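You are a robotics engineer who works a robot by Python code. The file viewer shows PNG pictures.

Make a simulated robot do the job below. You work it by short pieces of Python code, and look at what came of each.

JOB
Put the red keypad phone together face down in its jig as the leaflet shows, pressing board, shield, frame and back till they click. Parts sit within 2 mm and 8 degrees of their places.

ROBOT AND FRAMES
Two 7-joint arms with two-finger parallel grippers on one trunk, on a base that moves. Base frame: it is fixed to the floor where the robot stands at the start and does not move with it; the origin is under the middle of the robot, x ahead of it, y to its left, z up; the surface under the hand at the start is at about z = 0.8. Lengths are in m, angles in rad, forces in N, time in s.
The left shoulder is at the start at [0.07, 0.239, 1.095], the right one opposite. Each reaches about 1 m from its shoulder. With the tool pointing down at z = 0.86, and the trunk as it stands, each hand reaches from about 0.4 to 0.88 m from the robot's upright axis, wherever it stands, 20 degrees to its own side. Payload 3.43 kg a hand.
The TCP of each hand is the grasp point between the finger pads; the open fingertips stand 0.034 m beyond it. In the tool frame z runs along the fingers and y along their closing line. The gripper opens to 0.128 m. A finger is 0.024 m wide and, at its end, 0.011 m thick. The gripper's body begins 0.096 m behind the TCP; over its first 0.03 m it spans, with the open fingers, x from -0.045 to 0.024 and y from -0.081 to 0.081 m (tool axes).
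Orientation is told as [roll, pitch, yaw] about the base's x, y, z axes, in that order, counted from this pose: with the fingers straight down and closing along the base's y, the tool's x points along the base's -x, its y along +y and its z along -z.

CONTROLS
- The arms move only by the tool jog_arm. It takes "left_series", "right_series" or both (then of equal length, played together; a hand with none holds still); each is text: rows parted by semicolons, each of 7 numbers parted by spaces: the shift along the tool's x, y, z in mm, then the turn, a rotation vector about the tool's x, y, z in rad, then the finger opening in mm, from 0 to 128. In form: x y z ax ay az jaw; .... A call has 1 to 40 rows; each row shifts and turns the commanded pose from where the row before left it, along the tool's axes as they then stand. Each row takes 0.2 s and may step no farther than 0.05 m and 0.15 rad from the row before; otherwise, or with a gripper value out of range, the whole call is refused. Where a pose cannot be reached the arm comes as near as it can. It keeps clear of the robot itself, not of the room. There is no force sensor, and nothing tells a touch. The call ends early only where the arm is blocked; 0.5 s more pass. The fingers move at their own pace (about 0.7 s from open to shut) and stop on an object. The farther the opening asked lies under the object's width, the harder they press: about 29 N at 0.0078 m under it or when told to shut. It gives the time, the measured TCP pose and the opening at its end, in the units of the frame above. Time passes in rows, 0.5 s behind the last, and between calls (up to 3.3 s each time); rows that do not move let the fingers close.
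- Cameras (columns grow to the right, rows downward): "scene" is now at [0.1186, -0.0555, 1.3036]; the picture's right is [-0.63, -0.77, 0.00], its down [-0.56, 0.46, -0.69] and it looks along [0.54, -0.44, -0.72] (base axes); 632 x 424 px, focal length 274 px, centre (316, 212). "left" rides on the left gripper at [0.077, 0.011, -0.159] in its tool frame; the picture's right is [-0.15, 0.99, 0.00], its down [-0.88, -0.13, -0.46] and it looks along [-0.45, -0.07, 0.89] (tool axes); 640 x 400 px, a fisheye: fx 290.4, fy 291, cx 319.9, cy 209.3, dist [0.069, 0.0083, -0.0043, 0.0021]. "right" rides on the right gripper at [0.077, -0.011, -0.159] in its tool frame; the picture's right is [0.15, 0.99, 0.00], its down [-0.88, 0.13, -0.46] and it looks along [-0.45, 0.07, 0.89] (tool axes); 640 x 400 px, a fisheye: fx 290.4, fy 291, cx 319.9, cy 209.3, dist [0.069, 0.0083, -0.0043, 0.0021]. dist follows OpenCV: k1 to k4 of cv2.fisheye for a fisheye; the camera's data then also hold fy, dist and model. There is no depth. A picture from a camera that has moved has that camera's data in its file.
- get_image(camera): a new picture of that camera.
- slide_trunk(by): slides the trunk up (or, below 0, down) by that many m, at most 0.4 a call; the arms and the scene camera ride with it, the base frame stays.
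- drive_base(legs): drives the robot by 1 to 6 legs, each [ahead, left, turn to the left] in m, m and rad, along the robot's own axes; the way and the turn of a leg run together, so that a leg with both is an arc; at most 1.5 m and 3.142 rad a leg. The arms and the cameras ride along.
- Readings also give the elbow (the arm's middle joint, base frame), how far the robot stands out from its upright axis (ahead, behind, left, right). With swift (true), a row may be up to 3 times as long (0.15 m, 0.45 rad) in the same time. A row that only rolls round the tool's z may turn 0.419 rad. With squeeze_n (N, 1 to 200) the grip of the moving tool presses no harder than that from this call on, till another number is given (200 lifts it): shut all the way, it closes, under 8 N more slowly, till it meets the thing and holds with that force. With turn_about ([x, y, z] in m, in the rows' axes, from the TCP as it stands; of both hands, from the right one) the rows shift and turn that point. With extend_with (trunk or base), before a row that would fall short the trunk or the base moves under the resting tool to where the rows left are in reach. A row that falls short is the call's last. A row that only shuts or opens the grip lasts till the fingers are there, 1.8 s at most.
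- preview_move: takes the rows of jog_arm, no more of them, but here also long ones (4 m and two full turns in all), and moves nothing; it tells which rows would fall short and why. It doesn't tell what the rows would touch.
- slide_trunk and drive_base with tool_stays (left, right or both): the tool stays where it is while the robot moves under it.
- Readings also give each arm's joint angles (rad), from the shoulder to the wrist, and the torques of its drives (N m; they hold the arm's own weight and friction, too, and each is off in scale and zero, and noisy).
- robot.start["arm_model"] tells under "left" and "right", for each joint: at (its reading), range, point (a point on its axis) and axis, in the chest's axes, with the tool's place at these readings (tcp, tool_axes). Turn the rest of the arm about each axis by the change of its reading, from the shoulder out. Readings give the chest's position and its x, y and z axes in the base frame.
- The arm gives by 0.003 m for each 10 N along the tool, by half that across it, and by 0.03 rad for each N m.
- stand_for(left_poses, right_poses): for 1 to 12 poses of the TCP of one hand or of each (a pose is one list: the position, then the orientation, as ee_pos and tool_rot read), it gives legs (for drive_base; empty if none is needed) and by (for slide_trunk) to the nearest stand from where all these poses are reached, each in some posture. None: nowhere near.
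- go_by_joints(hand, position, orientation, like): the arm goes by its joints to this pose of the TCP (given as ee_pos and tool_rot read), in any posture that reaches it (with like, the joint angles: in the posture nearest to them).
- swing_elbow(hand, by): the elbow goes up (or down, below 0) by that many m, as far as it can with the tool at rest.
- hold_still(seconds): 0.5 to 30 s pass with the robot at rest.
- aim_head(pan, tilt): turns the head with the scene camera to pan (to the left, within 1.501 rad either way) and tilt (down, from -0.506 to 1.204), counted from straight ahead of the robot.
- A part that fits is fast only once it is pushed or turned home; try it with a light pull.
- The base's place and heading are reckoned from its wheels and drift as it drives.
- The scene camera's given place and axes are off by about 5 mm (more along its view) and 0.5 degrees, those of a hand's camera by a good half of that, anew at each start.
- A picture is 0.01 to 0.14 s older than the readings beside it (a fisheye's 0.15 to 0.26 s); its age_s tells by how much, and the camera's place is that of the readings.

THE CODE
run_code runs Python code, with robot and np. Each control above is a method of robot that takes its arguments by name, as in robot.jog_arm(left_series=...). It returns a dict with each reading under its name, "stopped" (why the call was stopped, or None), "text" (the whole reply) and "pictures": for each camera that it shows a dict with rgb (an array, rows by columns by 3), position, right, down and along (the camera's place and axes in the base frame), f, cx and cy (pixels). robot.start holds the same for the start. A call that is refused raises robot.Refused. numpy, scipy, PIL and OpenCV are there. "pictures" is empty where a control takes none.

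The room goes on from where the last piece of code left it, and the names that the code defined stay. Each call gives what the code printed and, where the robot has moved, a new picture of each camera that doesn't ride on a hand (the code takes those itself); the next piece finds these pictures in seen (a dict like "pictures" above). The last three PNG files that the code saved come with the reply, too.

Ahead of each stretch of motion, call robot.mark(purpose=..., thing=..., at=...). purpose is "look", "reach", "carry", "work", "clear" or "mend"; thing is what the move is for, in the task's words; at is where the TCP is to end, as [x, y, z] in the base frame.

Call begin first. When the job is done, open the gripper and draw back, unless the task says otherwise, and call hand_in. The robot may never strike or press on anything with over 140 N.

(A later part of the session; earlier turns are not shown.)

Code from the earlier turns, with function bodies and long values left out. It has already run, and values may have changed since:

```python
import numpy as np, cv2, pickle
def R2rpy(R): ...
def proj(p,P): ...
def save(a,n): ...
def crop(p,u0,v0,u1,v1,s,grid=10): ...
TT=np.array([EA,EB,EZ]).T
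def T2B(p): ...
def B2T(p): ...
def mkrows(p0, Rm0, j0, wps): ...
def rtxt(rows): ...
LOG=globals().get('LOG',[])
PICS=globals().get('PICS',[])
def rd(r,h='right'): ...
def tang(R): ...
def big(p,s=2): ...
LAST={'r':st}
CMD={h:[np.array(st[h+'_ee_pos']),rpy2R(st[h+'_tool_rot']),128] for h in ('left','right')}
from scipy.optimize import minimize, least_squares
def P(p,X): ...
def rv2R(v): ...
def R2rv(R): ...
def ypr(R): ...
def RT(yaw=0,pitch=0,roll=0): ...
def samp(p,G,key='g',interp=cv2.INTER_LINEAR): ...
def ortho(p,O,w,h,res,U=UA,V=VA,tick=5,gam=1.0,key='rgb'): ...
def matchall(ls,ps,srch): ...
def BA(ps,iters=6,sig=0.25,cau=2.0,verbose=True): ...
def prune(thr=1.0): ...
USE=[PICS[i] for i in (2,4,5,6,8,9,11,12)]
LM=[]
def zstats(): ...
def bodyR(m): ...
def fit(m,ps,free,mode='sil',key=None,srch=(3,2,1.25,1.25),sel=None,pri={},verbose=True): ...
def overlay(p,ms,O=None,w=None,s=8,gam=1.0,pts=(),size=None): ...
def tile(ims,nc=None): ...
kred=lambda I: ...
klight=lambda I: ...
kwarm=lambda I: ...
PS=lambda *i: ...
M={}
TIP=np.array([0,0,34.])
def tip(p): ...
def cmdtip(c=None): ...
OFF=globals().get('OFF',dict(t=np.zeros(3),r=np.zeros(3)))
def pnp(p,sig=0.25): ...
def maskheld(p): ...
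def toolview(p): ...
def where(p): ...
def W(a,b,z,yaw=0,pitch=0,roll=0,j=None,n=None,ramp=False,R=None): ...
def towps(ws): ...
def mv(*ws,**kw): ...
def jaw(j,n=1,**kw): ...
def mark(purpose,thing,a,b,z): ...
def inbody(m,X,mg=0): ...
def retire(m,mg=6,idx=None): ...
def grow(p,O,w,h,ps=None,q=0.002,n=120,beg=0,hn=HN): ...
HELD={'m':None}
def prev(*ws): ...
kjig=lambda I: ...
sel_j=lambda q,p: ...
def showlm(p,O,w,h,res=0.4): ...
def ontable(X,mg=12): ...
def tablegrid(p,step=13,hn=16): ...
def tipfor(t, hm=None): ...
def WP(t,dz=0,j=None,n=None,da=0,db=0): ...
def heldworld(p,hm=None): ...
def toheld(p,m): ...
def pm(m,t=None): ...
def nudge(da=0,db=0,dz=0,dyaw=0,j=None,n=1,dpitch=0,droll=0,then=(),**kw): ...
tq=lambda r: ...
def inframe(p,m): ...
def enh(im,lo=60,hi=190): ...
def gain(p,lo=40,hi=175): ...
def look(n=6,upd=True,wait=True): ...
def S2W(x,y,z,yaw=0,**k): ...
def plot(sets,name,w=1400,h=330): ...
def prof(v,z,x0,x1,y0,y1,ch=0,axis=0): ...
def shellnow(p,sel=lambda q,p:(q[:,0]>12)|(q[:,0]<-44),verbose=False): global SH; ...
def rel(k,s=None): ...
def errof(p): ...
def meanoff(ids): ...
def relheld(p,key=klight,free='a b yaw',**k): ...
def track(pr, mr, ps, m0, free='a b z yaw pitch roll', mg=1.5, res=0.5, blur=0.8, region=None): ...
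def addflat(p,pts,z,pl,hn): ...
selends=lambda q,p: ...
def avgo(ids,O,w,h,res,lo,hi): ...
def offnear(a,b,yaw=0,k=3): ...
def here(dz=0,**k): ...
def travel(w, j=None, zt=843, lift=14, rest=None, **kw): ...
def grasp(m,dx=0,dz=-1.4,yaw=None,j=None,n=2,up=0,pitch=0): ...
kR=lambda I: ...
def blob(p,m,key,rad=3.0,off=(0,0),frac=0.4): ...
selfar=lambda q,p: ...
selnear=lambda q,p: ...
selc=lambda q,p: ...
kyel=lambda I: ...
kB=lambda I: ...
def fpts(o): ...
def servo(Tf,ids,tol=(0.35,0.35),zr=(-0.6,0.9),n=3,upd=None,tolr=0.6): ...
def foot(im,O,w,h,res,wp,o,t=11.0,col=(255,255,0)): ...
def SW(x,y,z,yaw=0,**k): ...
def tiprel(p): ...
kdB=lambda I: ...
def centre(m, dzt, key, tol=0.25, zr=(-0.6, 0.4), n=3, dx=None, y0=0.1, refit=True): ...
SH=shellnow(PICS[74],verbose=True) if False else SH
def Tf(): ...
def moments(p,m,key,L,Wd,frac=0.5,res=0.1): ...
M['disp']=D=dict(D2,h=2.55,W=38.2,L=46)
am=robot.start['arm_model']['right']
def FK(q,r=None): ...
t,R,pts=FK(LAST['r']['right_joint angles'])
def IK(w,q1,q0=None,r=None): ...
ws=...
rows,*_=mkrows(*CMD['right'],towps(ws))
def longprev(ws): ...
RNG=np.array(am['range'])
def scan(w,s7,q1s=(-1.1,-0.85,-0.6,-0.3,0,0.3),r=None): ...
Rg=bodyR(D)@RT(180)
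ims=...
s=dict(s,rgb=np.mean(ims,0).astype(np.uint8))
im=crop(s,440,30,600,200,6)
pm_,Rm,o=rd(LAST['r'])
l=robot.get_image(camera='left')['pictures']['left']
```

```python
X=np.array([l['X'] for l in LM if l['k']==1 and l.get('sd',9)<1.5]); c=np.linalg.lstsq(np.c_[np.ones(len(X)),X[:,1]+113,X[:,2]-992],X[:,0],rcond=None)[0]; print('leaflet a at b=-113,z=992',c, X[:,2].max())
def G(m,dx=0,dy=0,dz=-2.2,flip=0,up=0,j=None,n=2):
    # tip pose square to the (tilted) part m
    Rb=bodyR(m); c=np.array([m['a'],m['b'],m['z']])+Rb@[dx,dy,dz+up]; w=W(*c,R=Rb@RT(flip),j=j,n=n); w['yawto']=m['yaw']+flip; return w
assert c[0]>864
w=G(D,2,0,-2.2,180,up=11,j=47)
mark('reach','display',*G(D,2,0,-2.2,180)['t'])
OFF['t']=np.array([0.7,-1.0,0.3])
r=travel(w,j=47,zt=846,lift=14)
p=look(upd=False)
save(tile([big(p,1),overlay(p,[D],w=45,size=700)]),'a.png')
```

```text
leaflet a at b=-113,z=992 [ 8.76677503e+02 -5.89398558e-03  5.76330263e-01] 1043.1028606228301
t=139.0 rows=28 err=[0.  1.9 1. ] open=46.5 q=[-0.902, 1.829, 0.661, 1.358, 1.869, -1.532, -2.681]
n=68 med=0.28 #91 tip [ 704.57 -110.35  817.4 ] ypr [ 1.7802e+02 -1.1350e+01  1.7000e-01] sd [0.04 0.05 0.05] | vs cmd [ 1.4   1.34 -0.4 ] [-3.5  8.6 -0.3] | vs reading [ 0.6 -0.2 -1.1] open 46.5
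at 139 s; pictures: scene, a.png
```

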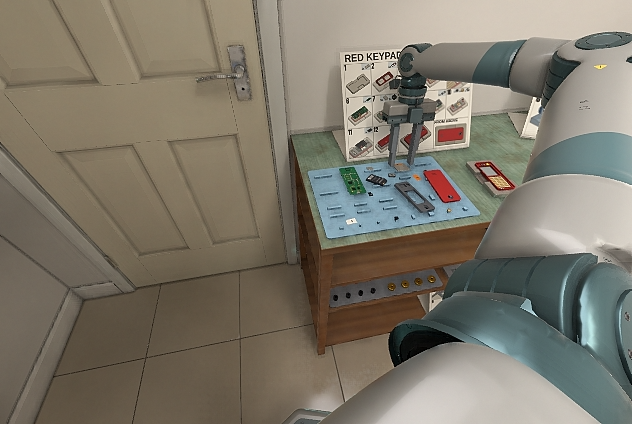

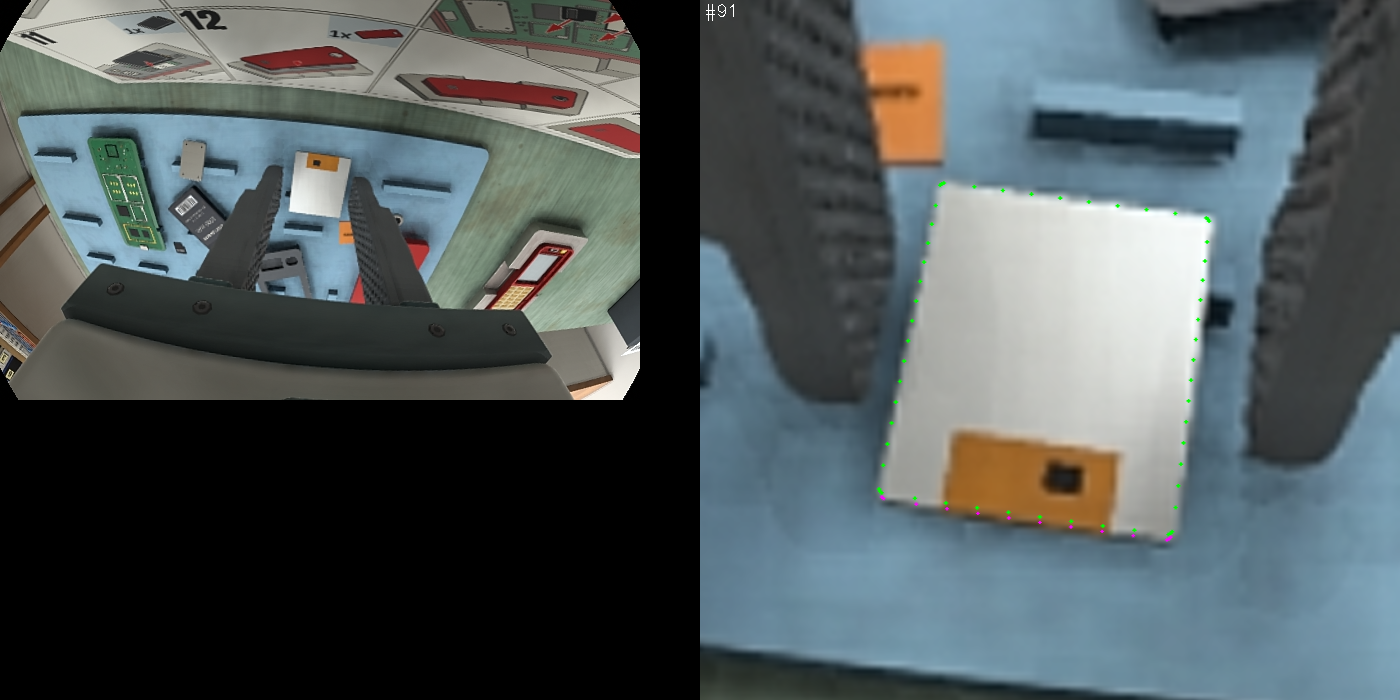

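```python
import time; t0=time.time()
matchall([l for l in LM if l['end']>91],[p],2.0); BA(USE,3); prune(1.0); BA(USE,2); where(p); print(time.time()-t0)
ps=PS(11,13,76,77,85,90,24,12)+[p]*3
D=fit(D,ps,'a b z yaw pitch roll L W h',key=kwarm,mode='sil',srch=(2,1.5,1.25))
D1=fit(D,[p],'a b yaw L W',key=None,mode='top',srch=(2,1.5,1.25))
D1=fit(D,[p],'a b yaw L W',key=kwarm,mode='top',srch=(2,1.5,1.25))
save(tile([ortho(inframe(p,D),np.array([0,0,0.]),56,62,0.08,tick=2)]),'a.png')
```

```text
BA pics 49 pts 1181 obs 11451 med 0.103 >1px 0.01 | t [  76.23   -8.27 -151.31] sd [0.19 0.15 0.48] rot [ 4.1 -1.3 -0.1] gap 1.39 g [ 1.1  3.7 -0.1] [-0.2 -0.4  3.3] h [-0.96 -0.13  0.51]
BA pics 49 pts 1178 obs 11329 med 0.101 >1px 0.00 | t [  76.24   -8.28 -151.31] sd [0.19 0.15 0.48] rot [ 4.  -1.3 -0.1] gap 1.39 g [ 1.1  3.7 -0.1] [-0.2 -0.4  3.3] h [-0.96 -0.12  0.55]
#91 tip [ 704.44 -110.06  817.32] ypr [178.04 -11.31   0.2 ] sd [0.04 0.05 0.05] | vs cmd [ 1.27  1.63 -0.49] [-4.1  7.9  0.2] | vs reading [ 0.5  0.1 -1.2] open 46.5
2.598446846008301
a=700.22(0.04) b=-112.19(0.02) z=809.57(0.05) yaw=-2.17(0.09) pitch=11.52(0.11) roll=-0.36(0.11) L=46.94(0.09) W=39.23(0.06) h=1.17(0.10) | n [56, 56, 55, 56, 56, 56, 51, 55, 56, 56, 56] med 0.25px
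a=700.26(0.07) b=-112.07(0.05) yaw=-2.06(0.21) L=46.55(0.13) W=38.61(0.10) | n [56] med 0.20px
a=700.43(0.09) b=-112.09(0.05) yaw=-2.24(0.21) L=47.40(0.16) W=39.40(0.10) | n [56] med 0.24px
at 139 s; pictures: a.png
```

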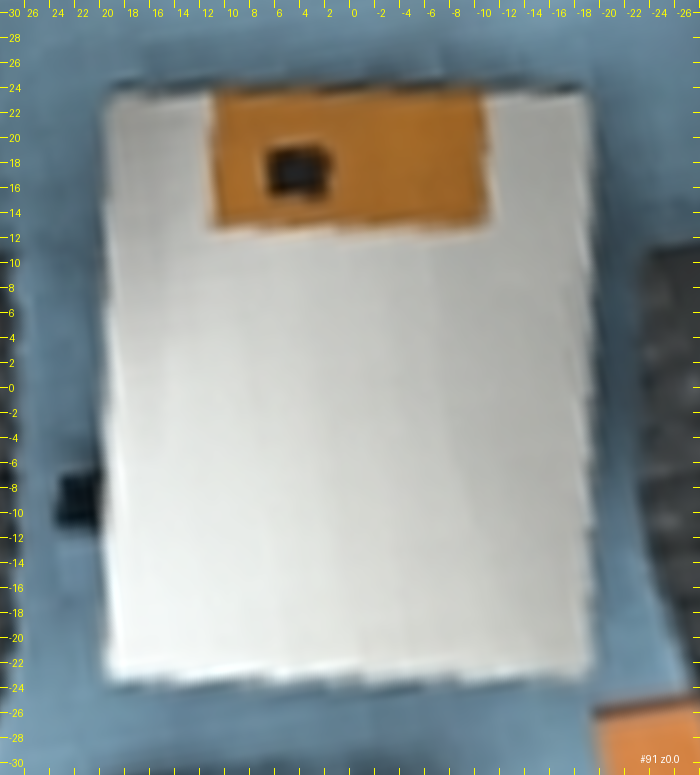

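```python
D=dict(D,a=700.28,b=-112.12,z=809.65,L=46.5,W=38.5,h=2.2,roll=0,pitch=11.5,yaw=-2.12); M['disp']=D
OFF['t'],OFF['r']=errof(p)
w=G(D,1.8,0,-2.0,180,n=2)
mv(G(D,1.8,0,-2.0,180,up=5,n=1),dict(w,n=1)); p=look(upd=False)
h=fit(toheld(p,D),[toolview(p)],'a b yaw',key=None,mode='top'); pm(h)
```

```text
t=140.3 rows=2 err=[0.  1.5 1.5] open=46.5 q=[-0.913, 1.815, 0.658, 1.363, 1.869, -1.513, -2.688]
n=53 med=0.22 #92 tip [ 700.98 -112.83  807.76] ypr [178.15 -11.29  -0.3 ] sd [0.04 0.03 0.06] | vs cmd [ 0.6   0.96 -0.06] [0.9 4.  3.9] | vs reading [ 0.6 -0.6 -1. ] open 46.5
a=1.03(0.06) b=-0.74(0.05) yaw=179.83(0.19) | n [56] med 0.21px
a=1.03 b=-0.74 z=1.71 yaw=179.83 pitch=0.21 roll=-0.25
at 141 s; pictures: scene
```

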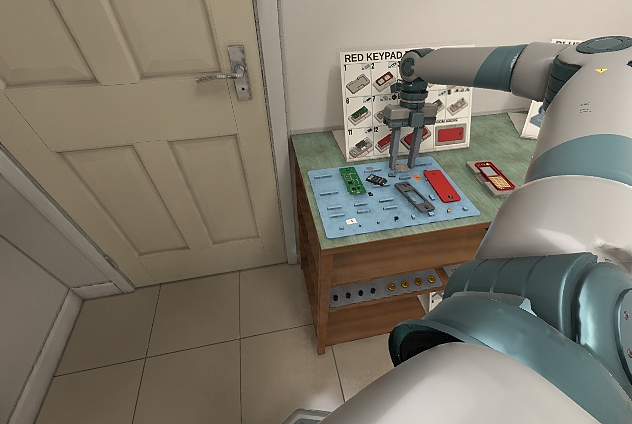

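```python
r=jaw(0,squeeze_n=7)
p=look(upd=False)
h=fit(dict(toheld(p,D),b=0.1),[toolview(p)],'a b yaw',key=None,mode='top'); pm(h)
h3=fit(h,[toolview(p)],'a b z yaw pitch roll',key=None,mode='top'); 
save(tile([overlay(toolview(p),[h],w=36,size=700)]),'a.png')
```

```text
t=141.8 open=38.5 stopped=None
n=61 med=0.25 #93 tip [ 701.38 -113.03  808.01] ypr [178.12 -11.41  -0.36] sd [0.04 0.04 0.05] | vs cmd [1.   0.77 0.19] [2.1 6.1 3. ] | vs reading [-0.2 -0.7 -1.8] open 38.5
a=0.96(0.06) b=0.09(0.05) yaw=179.39(0.21) | n [56] med 0.22px
a=0.96 b=0.09 z=1.38 yaw=179.39 pitch=0.09 roll=-0.32 
a=0.56(0.18) b=0.03(0.06) z=2.43(0.44) yaw=179.47(0.21) pitch=-0.57(0.49) roll=-0.39(0.73) | n [56] med 0.20px
at 142 s; pictures: scene, a.png
```

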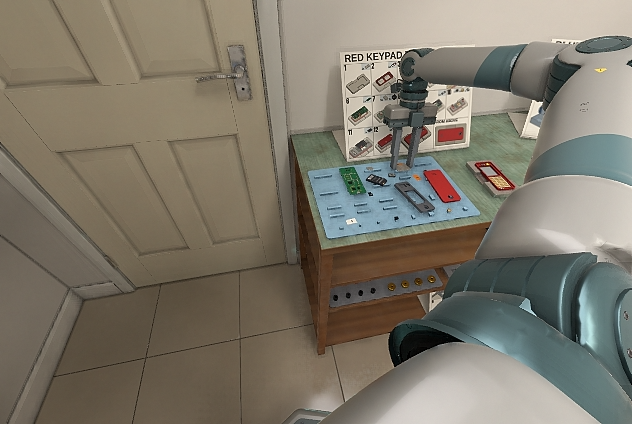

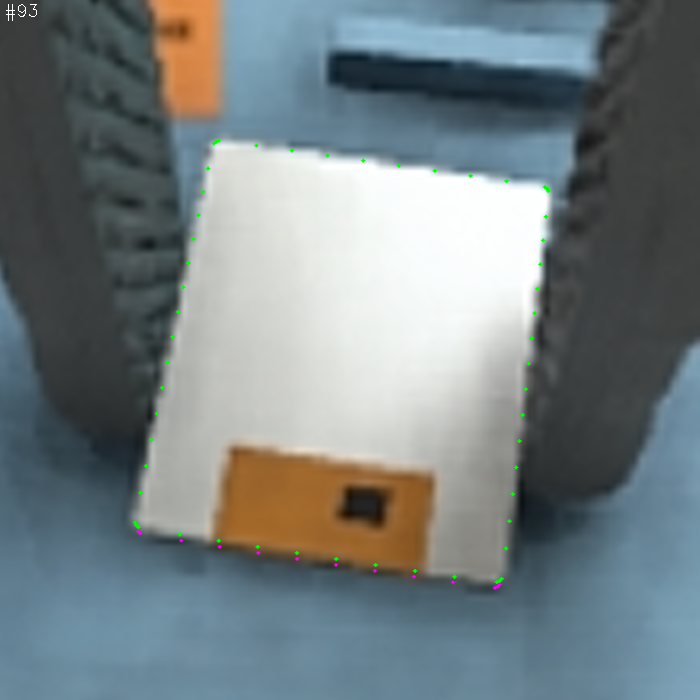

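```python
HELD['m']=dict(h,pitch=0,roll=-0.2); retire(D,mg=2)
ps=PS(75,76,87,90)
SH=fit(dict(SH,ns=(40,16,5)),ps,'a b yaw',key=kred)
SHf=fit(dict(SH,ns=(40,16,5)),ps,'a b yaw L W',key=kred)
ims=[ortho(inframe(PICS[i],SH),np.array([24,0,-5.9]),56,62,0.09,tick=2,gam=0.7) for i in (76,87)]
save(tile(ims),'a.png')
for i in (76,87,90): print(i,inframe(PICS[i],SH)['C'].round(1))
wn=S2W(24,0,-8.2,0,L=40,W=33,h=0,r=0.3)
wn=fit(wn,PS(76,87,90,93),'a b z yaw L W',key=klight,mode='top'); rel(wn)
```

```text
a=607.09(0.02) b=-353.52(0.01) yaw=-3.26(0.03) | n [94, 78, 101, 107] med 0.09px
a=607.00(0.04) b=-353.52(0.01) yaw=-3.26(0.03) L=121.22(0.08) W=51.74(0.03) | n [94, 78, 101, 107] med 0.08px
76 [-75.7  58.  204.5]
87 [-18.4  -6.7 189.6]
90 [-20.5  -8.9 185.2]
a=631.19(0.04) b=-355.19(0.03) z=811.13(0.06) yaw=-3.31(0.14) L=40.23(0.09) W=32.52(0.06) | n [15, 56, 46, 56] med 0.17px
in shell frame [24.16 -0.29 -7.15] yaw -0.05 pitch 0 roll 0
at 142 s; pictures: a.png
```

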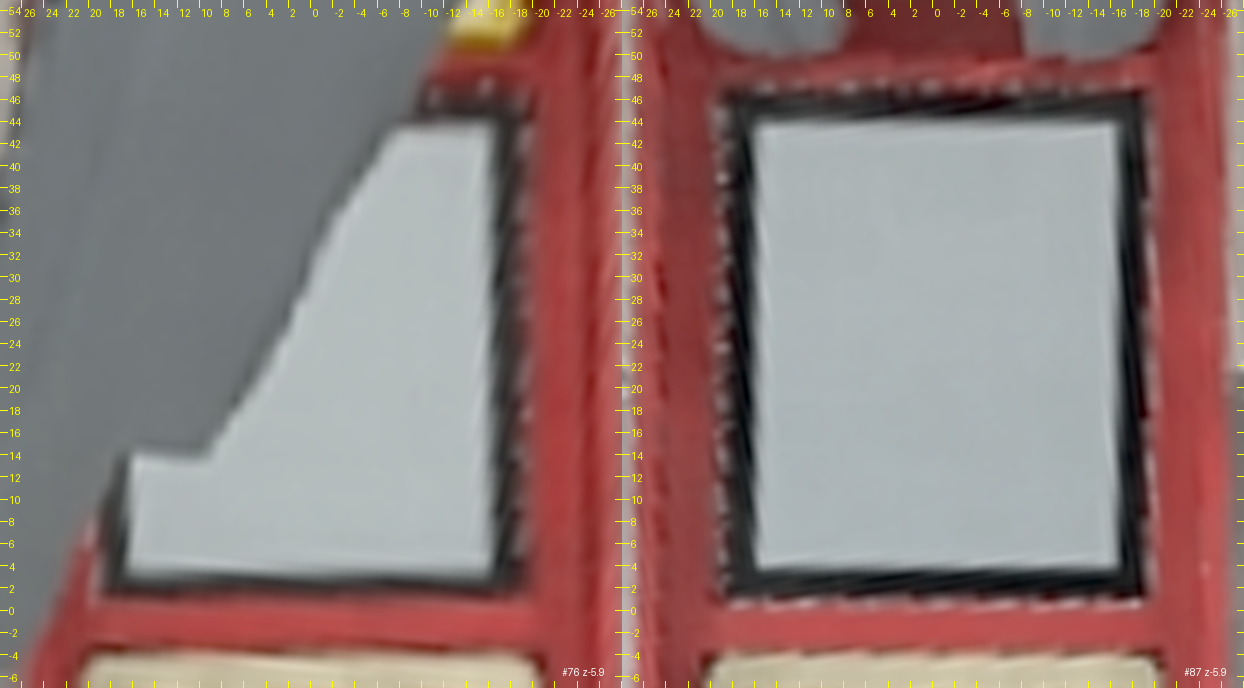

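```python
SH=dict(SH,a=607.05,b=-353.7,yaw=-3.28)
def Tf(): return tipfor(S2W(24.15,0,0.7+HELD['m']['z'],180))
x,R=Tf(); print(x,ypr(R))
mark('carry','display',*x)
e=[errof(PICS[i]) for i in (87,88,89,52,53)]; OFF['t']=np.mean([q[0] for q in e],0); OFF['r']=np.mean([q[1] for q in e],0); print(OFF)
w=W(*(x+[0,0,4]),R=R)
h0=here(); print(ypr(h0['R']))
y0=ypr(h0['R'])[0]%360
r=travel(w,zt=846,lift=16,yawfrom=y0)
p=look(upd=False)
shellnow(p,verbose=True); tiprel(p)
hh=fit(HELD['m'],[toolview(p)],'a b yaw',key=None,mode='top'); rel(heldworld(p,hh))
save(tile([big(p,1),overlay(p,[heldworld(p,hh),SH],O=tip(p)[0],w=45,size=700)]),'a.png')
```

```text
[ 630.19644654 -355.13402962  818.98185228] [-2.66830795e+00  2.13517616e-03 -1.99988602e-01]
{'t': array([ 0.39503948, -0.54797687,  1.08003152]), 'r': array([-1.05086290e-03,  2.74417156e-03, -8.49375987e-06])}
[177.90794179 -11.21374894  -0.18866186]
t=148.5 rows=28 err=[1.6 0.1 2.2] open=38.5 q=[-0.618, 1.283, 1.033, 1.299, 1.222, -1.871, -0.009]
n=289 med=0.08 #94 tip [ 629.68 -354.45  822.5 ] ypr [-2.59  0.06 -0.23] sd [0.02 0.03 0.03] | vs cmd [-0.12  0.13  0.6 ] [-1.6  3.8  1.3] | vs reading [-1.3 -0.1 -0.8] open 38.5
a=606.84(0.04) b=-353.50(0.13) yaw=-3.34(0.16) | n [51] med 0.08px
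tip in shell frame [22.86  0.38  4.22]
a=0.45(0.11) b=0.18(0.06) yaw=179.55(0.29) | n [56] med 0.38px
in shell frame [23.31  0.58  5.6 ] yaw -179.7 pitch -0.06 roll 0.03
at 149 s; pictures: scene, a.png
```

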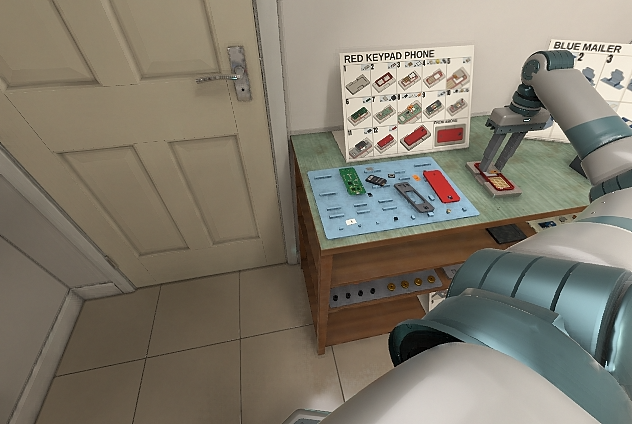

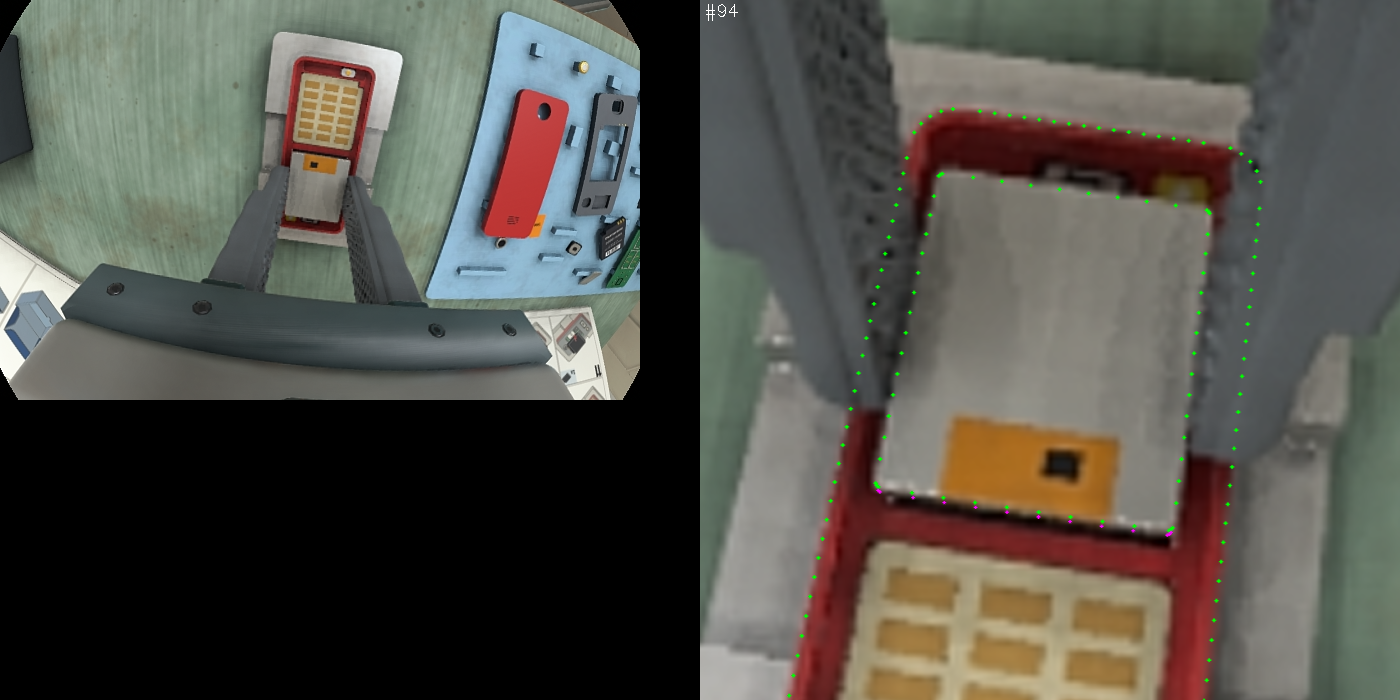

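```python
hm=HELD['m']
fx=dict(hm,L=10.3,W=22,h=0,r=0.3); c=np.array([hm['a'],hm['b'],hm['z']])+bodyR(hm)@[18.1,0,0]; fx.update(a=c[0],b=c[1],z=c[2])
for i in (93,94): fit(fx,[toolview(PICS[i])],'a b yaw L W',key=kwarm,mode='top')
for i in (93,94): fit(hm,[toolview(PICS[i])],'a b yaw L W',key=klight,mode='sil',sel=lambda q,p:~((q[:,0]>22)&(abs(q[:,1])<12)))
selA=lambda q,p:np.ones(len(q),bool)
shellnow(p,sel=selA,verbose=True); s2=fit(SH,[p],'a b yaw L W',key=kred)
rel(heldworld(p))
save(tile([ortho(inframe(toolview(PICS[i]),hm),np.array([0,0,0.]),50,56,0.08,tick=2) for i in (93,94)]),'a.png')
```

```text
a=-17.53(0.05) b=0.21(0.04) yaw=179.22(0.46) L=10.93(0.11) W=21.36(0.08) | n [56] med 0.13px
a=-17.01(0.06) b=0.21(0.04) yaw=178.98(0.48) L=10.16(0.12) W=21.54(0.08) | n [56] med 0.12px
a=1.33(0.07) b=0.11(0.04) yaw=179.34(0.20) L=45.79(0.15) W=38.83(0.09) | n [50] med 0.15px
a=0.91(0.08) b=0.19(0.05) yaw=179.41(0.21) L=46.69(0.15) W=38.85(0.10) | n [50] med 0.17px
a=606.84(0.04) b=-353.51(0.05) yaw=-3.34(0.09) | n [91] med 0.07px
a=606.85(0.04) b=-353.51(0.05) yaw=-3.34(0.09) L=121.47(0.08) W=51.80(0.06) | n [91] med 0.07px
in shell frame [23.82  0.5   5.6 ] yaw -179.86 pitch -0.06 roll 0.03
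at 149 s; pictures: a.png
```

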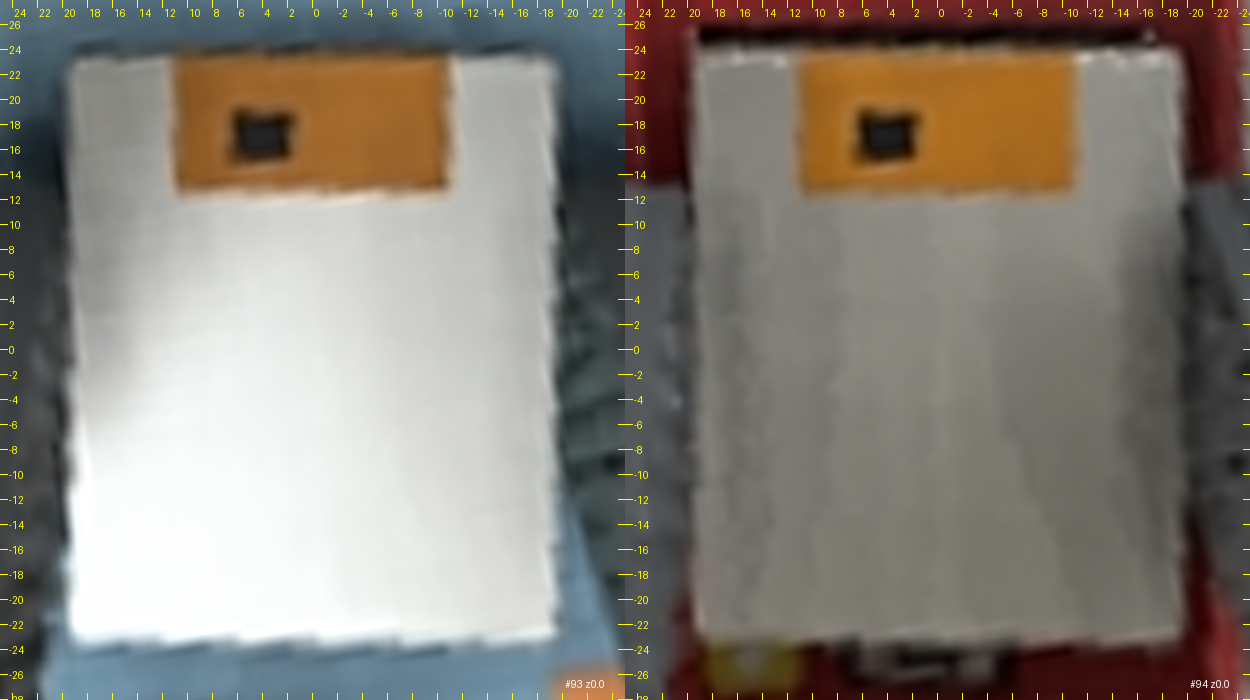

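```python
def line(p,S,z,x0,x1,y0,y1,key=lambda I:I[...,0],axis=0,res=0.1):
    v=inframe(p,S); xs=np.arange(x0,x1,res if axis==0 else 0.5); ys=np.arange(y0,y1,0.5 if axis==0 else res)
    Gd=np.stack(np.broadcast_arrays(xs[:,None],ys[None,:],float(z)),-1); I=key(samp(v,Gd,'rgb',cv2.INTER_CUBIC).astype(float))
    return (xs,I.mean(1)) if axis==0 else (ys,I.mean(0))
def edgesof(xs,I,n=3):
    from scipy.ndimage import gaussian_filter1d as gf
    g=gf(I,2,order=1); k=[i for i in range(1,len(g)-1) if abs(g[i])>=abs(g[i-1]) and abs(g[i])>abs(g[i+1])]; k=sorted(sorted(k,key=lambda i:-abs(g[i]))[:n])
    return [(round(float(xs[i]),2),round(float(g[i]*10),0)) for i in k]
for i in (87,90,94):
    print(i,edgesof(*line(PICS[i],SH,-5.9,-7,1.8,-17,-6,key=kred)),edgesof(*line(PICS[i],SH,-5.9,-7,1.8,-17,-6)),'y:',edgesof(*line(PICS[i],SH,-5.9,-40,-8,-24,24,axis=1,key=lambda I:I[...,1]),2))
print(edgesof(*line(PICS[87],SH,-5.9,43,51,-15,15,key=kred),4),edgesof(*line(PICS[87],SH,-5.9,43,51,-15,15),4))
print(edgesof(*line(PICS[87],SH,-5.9,5,40,-23,23,key=kred,axis=1),4))
```

```text
87 [(-6.7, -13.0), (-3.2, 35.0), (0.8, -56.0)] [(-3.9, -74.0), (-2.6, 26.0), (1.2, -128.0)] y: [(-20.5, 109.0), (20.3, -91.0)]
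90 [(-6.7, -11.0), (-3.3, 39.0), (0.7, -56.0)] [(-3.8, -48.0), (-2.8, 37.0), (1.3, -121.0)] y: [(-20.5, 109.0), (20.4, -108.0)]
94 [(-6.7, -9.0), (-3.1, 24.0), (0.9, -37.0)] [(-3.9, -55.0), (-2.8, 29.0), (1.0, -70.0)] y: [(-20.4, 86.0), (20.4, -89.0)]
[(43.9, 6.0), (47.5, 30.0), (50.2, -21.0)] [(44.2, -93.0), (47.1, 55.0), (49.6, -19.0)]
[(-19.7, -42.0), (-16.7, -5.0), (15.8, 5.0), (19.2, 28.0)]
at 149 s; pictures: none, as the robot has not moved
```

```python
HELD['m']=dict(HELD['m'],a=0.9,b=0.17,yaw=179.35)
def Tf(): return tipfor(S2W(24.4,-0.05,0.8+HELD['m']['z'],180))
e=errof(p); OFF['t']=e[0]*0.75+0.25*OFF['t']; OFF['r']=e[1]
x,R=Tf(); mv(W(*x,R=rv2R(OFF['r'])@cmdtip()[1])); p=look(upd=False); shellnow(p,sel=selA,verbose=True); tiprel(p); rel(heldworld(p))
ids=[p['idx']-1,p['idx']]
```

```text
t=149.6 rows=1 err=[-0.4  1.   1.7] open=38.5 q=[-0.618, 1.279, 1.025, 1.299, 1.222, -1.864, -0.009]
n=275 med=0.07 #95 tip [ 629.83 -354.63  818.87] ypr [-2.58  0.08 -0.25] sd [0.02 0.03 0.03] | vs cmd [-0.44  0.45  0.51] [-1.8  4.2  1.5] | vs reading [ 0.2 -0.3 -1.1] open 38.5
a=606.87(0.04) b=-353.51(0.05) yaw=-3.29(0.09) | n [90] med 0.08px
tip in shell frame [22.99  0.2   0.59]
in shell frame [23.89  0.39  1.97] yaw -179.95 pitch -0.08 roll 0.05
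at 150 s; pictures: scene
```

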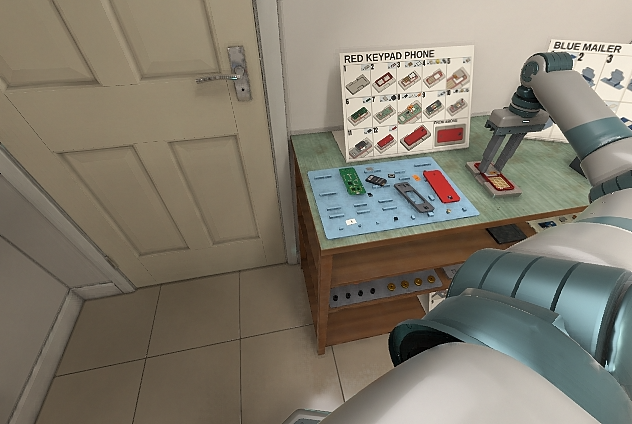

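```python
nudge(0.48,-0.47,0.15); p=look(upd=False); shellnow(p,sel=selA,verbose=True); tiprel(p); rel(heldworld(p)); ids.append(p['idx'])
```

```text
t=150.6 rows=1 err=[1.  1.2 2.7] open=38.5 q=[-0.616, 1.283, 1.021, 1.292, 1.223, -1.861, -0.01]
n=277 med=0.07 #96 tip [ 631.15 -355.03  819.31] ypr [-2.59  0.08 -0.25] sd [0.02 0.03 0.03] | vs cmd [0.4  0.52 0.8 ] [-1.9  4.1  1.4] | vs reading [-0.1 -0.9 -1.5] open 38.5
a=606.89(0.04) b=-353.48(0.05) yaw=-3.27(0.09) | n [91] med 0.08px
tip in shell frame [24.31 -0.16  1.03]
in shell frame [25.21  0.03  2.41] yaw -179.97 pitch -0.08 roll 0.06
at 151 s; pictures: scene
```

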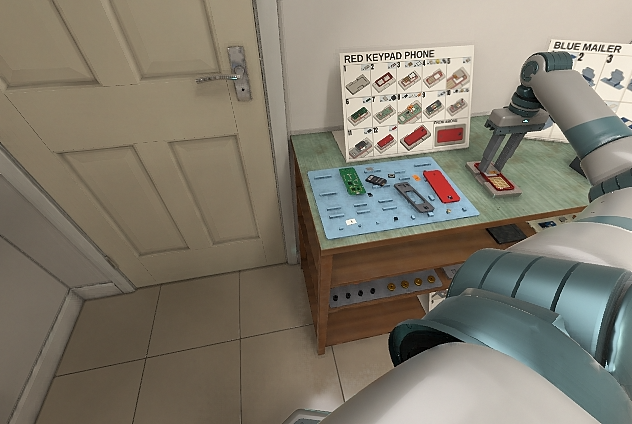

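```python
nudge(-0.5,0.0,-0.15); p=look(upd=False); shellnow(p,sel=selA,verbose=True); tiprel(p); rel(heldworld(p)); ids.append(p['idx'])
```

```text
t=151.4 rows=1 err=[1.7 1.2 2.9] open=38.5 q=[-0.616, 1.283, 1.021, 1.292, 1.223, -1.861, -0.01]
n=279 med=0.07 #97 tip [ 631.17 -355.    819.32] ypr [-2.58  0.06 -0.25] sd [0.02 0.03 0.03] | vs cmd [0.91 0.55 0.96] [-1.9  3.9  1.5] | vs reading [ 0.  -0.9 -1.4] open 38.5
a=606.88(0.04) b=-353.50(0.05) yaw=-3.29(0.08) | n [91] med 0.07px
tip in shell frame [24.34 -0.1   1.04]
in shell frame [25.23  0.09  2.42] yaw -179.94 pitch -0.06 roll 0.05
at 152 s; pictures: scene
```

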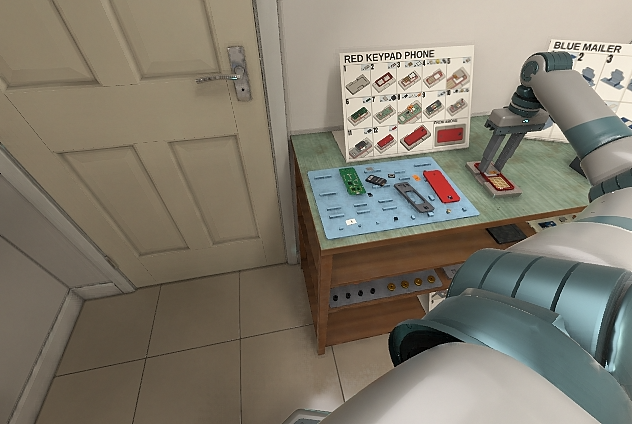

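```python
nudge(-0.25,0.0,-0.1); p=look(upd=False); shellnow(p,sel=selA,verbose=True); tiprel(p); rel(heldworld(p)); ids.append(p['idx'])
```

```text
t=152.4 rows=1 err=[1.3 1.2 2.4] open=38.5 q=[-0.616, 1.281, 1.023, 1.295, 1.222, -1.861, -0.01]
n=285 med=0.08 #98 tip [ 630.18 -354.96  819.21] ypr [-2.58  0.05 -0.24] sd [0.02 0.03 0.03] | vs cmd [0.17 0.58 0.95] [-1.7  3.6  1.5] | vs reading [-0.  -0.5 -0.6] open 38.5
a=606.88(0.04) b=-353.49(0.05) yaw=-3.25(0.09) | n [90] med 0.07px
tip in shell frame [23.34 -0.14  0.93]
in shell frame [24.24  0.04  2.31] yaw -179.98 pitch -0.05 roll 0.04
at 153 s; pictures: scene
```

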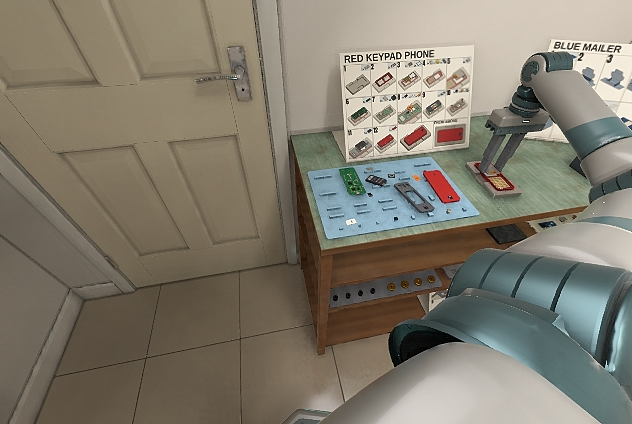

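```python
mark('clear','display',630.2,-355,819.2)
jaw(43); hm=HELD['m']; HELD['m']=None
p=look(upd=False); shellnow(p,sel=selA,verbose=True)
d=S2W(24.4,0,-5.9,180,L=46.5,W=38.5,h=0,r=0.5)
d=fit(d,[p],'a b z yaw pitch roll',key=klight,mode='top'); rel(d)
save(ortho(inframe(p,SH),np.array([28,0,-5.9]),58,74,0.08,tick=2,gam=0.8),'a.png')
```

```text
t=153.4 open=43.7 stopped=None
n=288 med=0.08 #99 tip [ 630.3  -355.15  818.83] ypr [-2.59  0.14 -0.23] sd [0.02 0.03 0.03] | vs cmd [0.29 0.39 0.57] [-1.5  5.2  1.4] | vs reading [ 0.9 -0.2 -0.8] open 43.7
a=606.85(0.04) b=-353.49(0.05) yaw=-3.29(0.08) | n [93] med 0.07px
a=629.97(0.20) b=-355.09(0.06) z=815.22(0.52) yaw=176.77(0.23) pitch=-0.89(0.55) roll=-0.03(0.92) | n [56] med 0.26px
in shell frame [23.17 -0.28 -3.06] yaw -179.94 pitch -0.89 roll -0.03
at 154 s; pictures: scene, a.png
```

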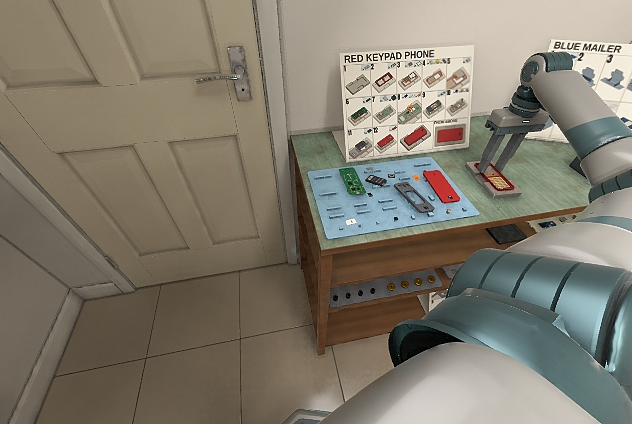

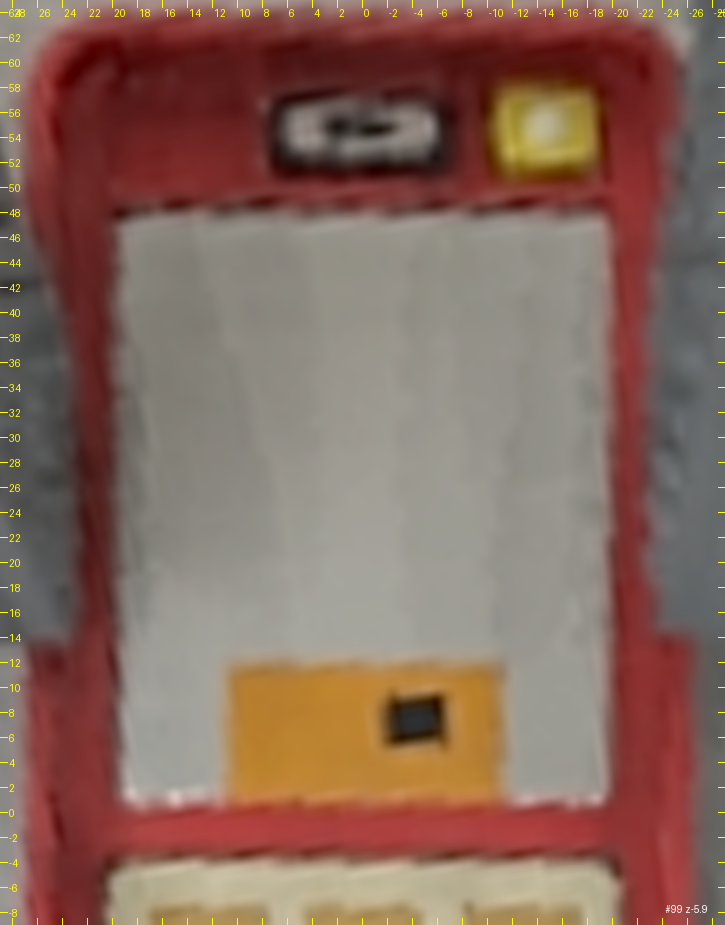

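```python
def views(X,n=12,frm=0):
    o=[]
    for q in PICS[frm:]:
        if q.get('cam')=='right' and 'C' in q:
            uv=P(q,np.array(X,float)); d=np.linalg.norm(q['C']-X)
            if 20<uv[0]<620 and 15<uv[1]<385 and q['mask'][int(uv[1]),int(uv[0])]: o.append((round(d),q['idx'],tuple(int(v) for v in (q['C']-X).round())))
    o.sort(); out=[]
    for e in o:
        if all(np.linalg.norm(np.array(e[2])-f[2])>20 for f in out): out.append(e)
    return out[:n]
print(views([670,49,811]))
save(tile([ortho(PICS[i],np.array([670,49,811.]),80,140,0.16,tick=10) for i in (11,13,91)]),'a.png')
save(tile([overlay(PICS[i],[],O=[670,49,808],w=75,size=600) for i in (8,13,91,85)],2),'b.png')
```

```text
[(210, 14, (-77, 68, 183)), (238, 12, (-74, 65, 217)), (254, 11, (-97, 8, 235)), (268, 92, (142, -158, 164)), (288, 8, (-131, -74, 245)), (344, 15, (-124, -226, 227)), (470, 16, (-137, -404, 196)), (478, 30, (-169, -404, 193)), (480, 59, (-191, -397, 193))]
at 154 s; pictures: a.png, b.png
```

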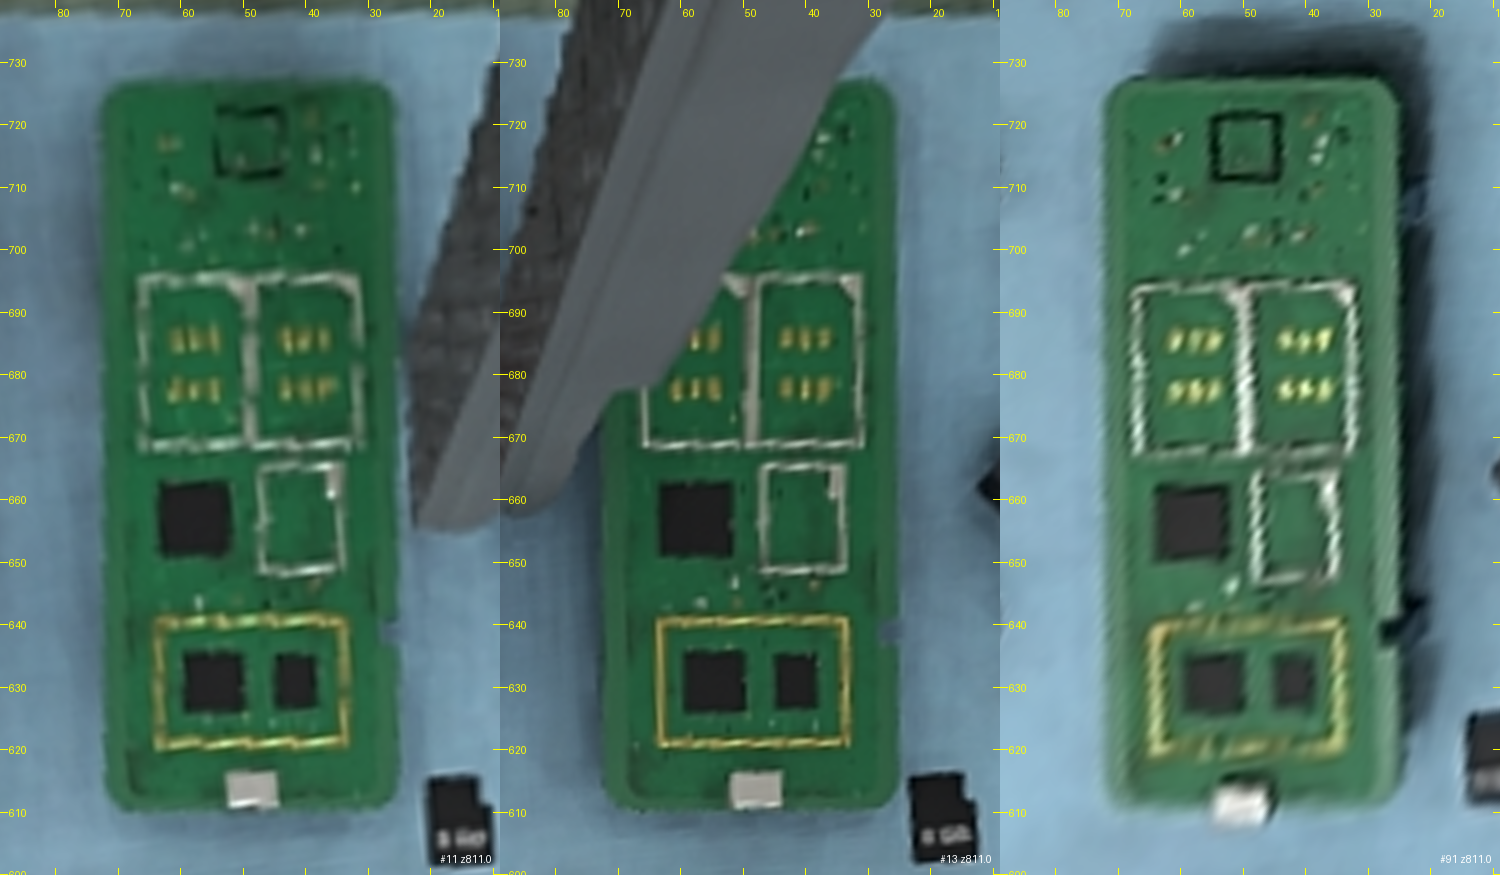

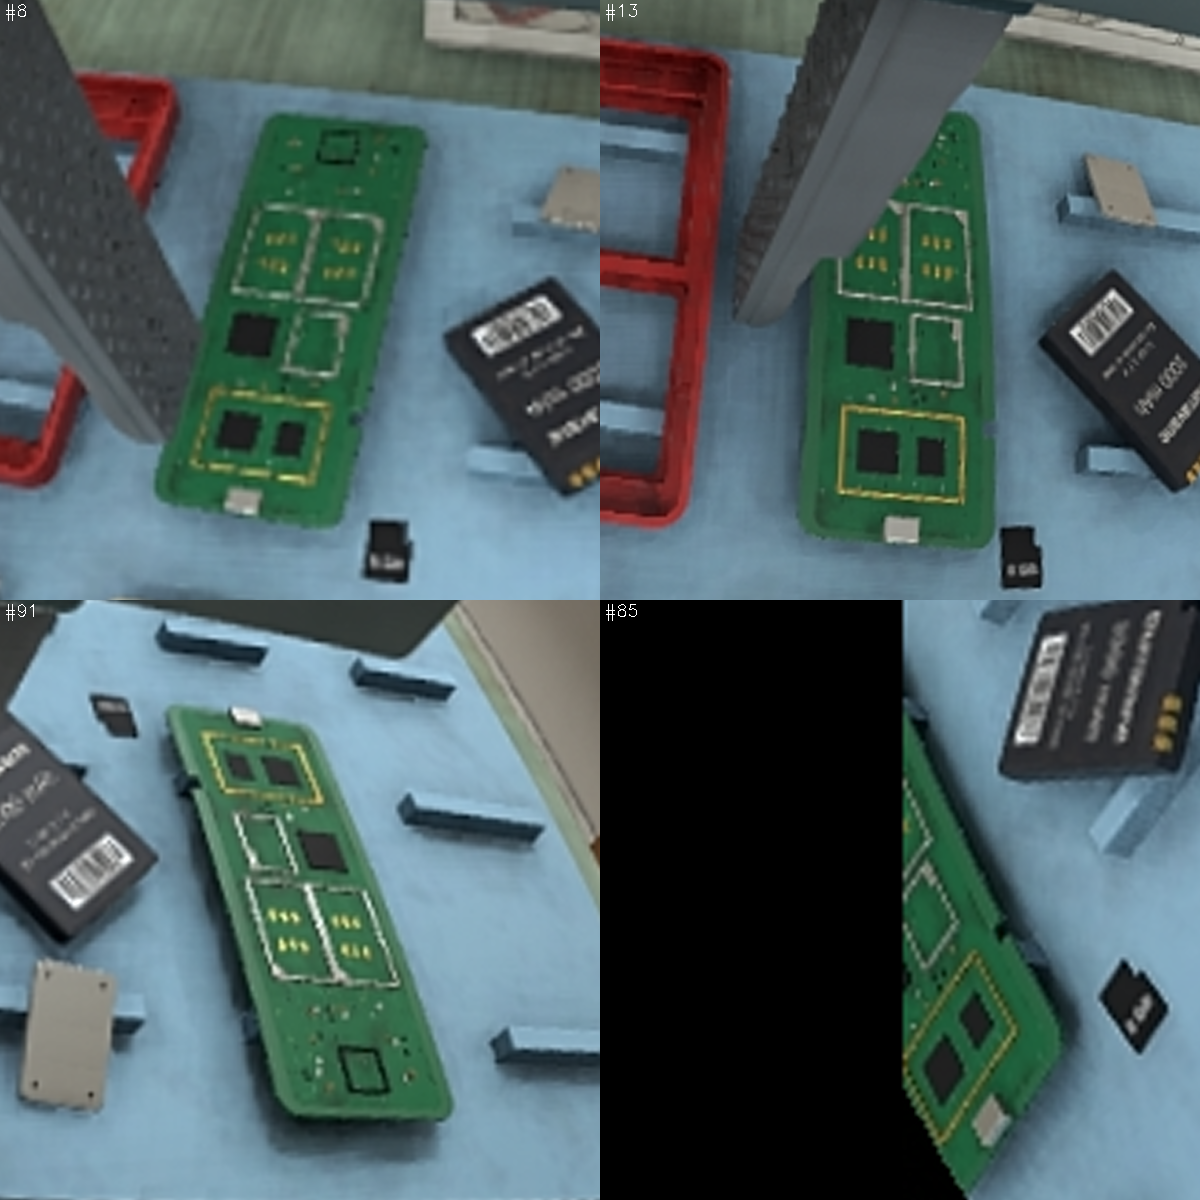

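```python
ps=PS(8,11,12,13,14,91,92,15)
B=dict(a=668.7,b=48.8,z=811,L=116.5,W=47,h=1.0,r=5,yaw=0,pitch=0,roll=0,ns=(40,14,3))
kg=lambda I:(I[...,1]-I[...,2])/(I.sum(2)+30)*400
B=fit(B,ps,'a b z yaw L W r',key=kg,srch=(3,2,1.25)); B=fit(B,ps,'a b z yaw L W r pitch roll h',key=kg,srch=(1.5,1.25))
B1=fit(B,PS(11,13,14,91,92),'a b z yaw L W r',key=None,srch=(1.5,1.25))
print([ (i,PICS[i].get('cam'),PICS[i].get('name')) for i in range(0,8)])
save(tile([ortho(inframe(PICS[i],SH),np.array([0,0,-3.]),66,135,0.15,tick=5,gam=0.65) for i in (76,87,99)]),'a.png')
save(big(PICS[6],2),'b.png')
```

```text
a=668.94(0.03) b=48.87(0.02) z=810.28(0.03) yaw=0.29(0.03) L=116.69(0.06) W=46.91(0.03) r=5.83(0.13) | n [101, 104, 72, 74, 80, 117, 117, 120] med 0.16px
a=668.88(0.03) b=48.91(0.02) z=810.57(0.07) yaw=0.31(0.03) L=116.43(0.08) W=46.61(0.07) r=5.70(0.13) pitch=0.14(0.04) roll=-0.18(0.12) h=1.73(0.16) | n [101, 104, 71, 73, 80, 117, 117, 120] med 0.13px
a=668.64(0.03) b=49.00(0.02) z=811.52(0.04) yaw=0.31(0.04) L=116.02(0.07) W=46.47(0.05) r=4.40(0.16) | n [105, 74, 81, 119, 117] med 0.29px
[(0, 'scene', None), (1, 'left', None), (2, 'right', None), (3, 'right', None), (4, 'right', None), (5, 'right', None), (6, 'right', None), (7, 'left', None)]
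at 154 s; pictures: a.png, b.png
```

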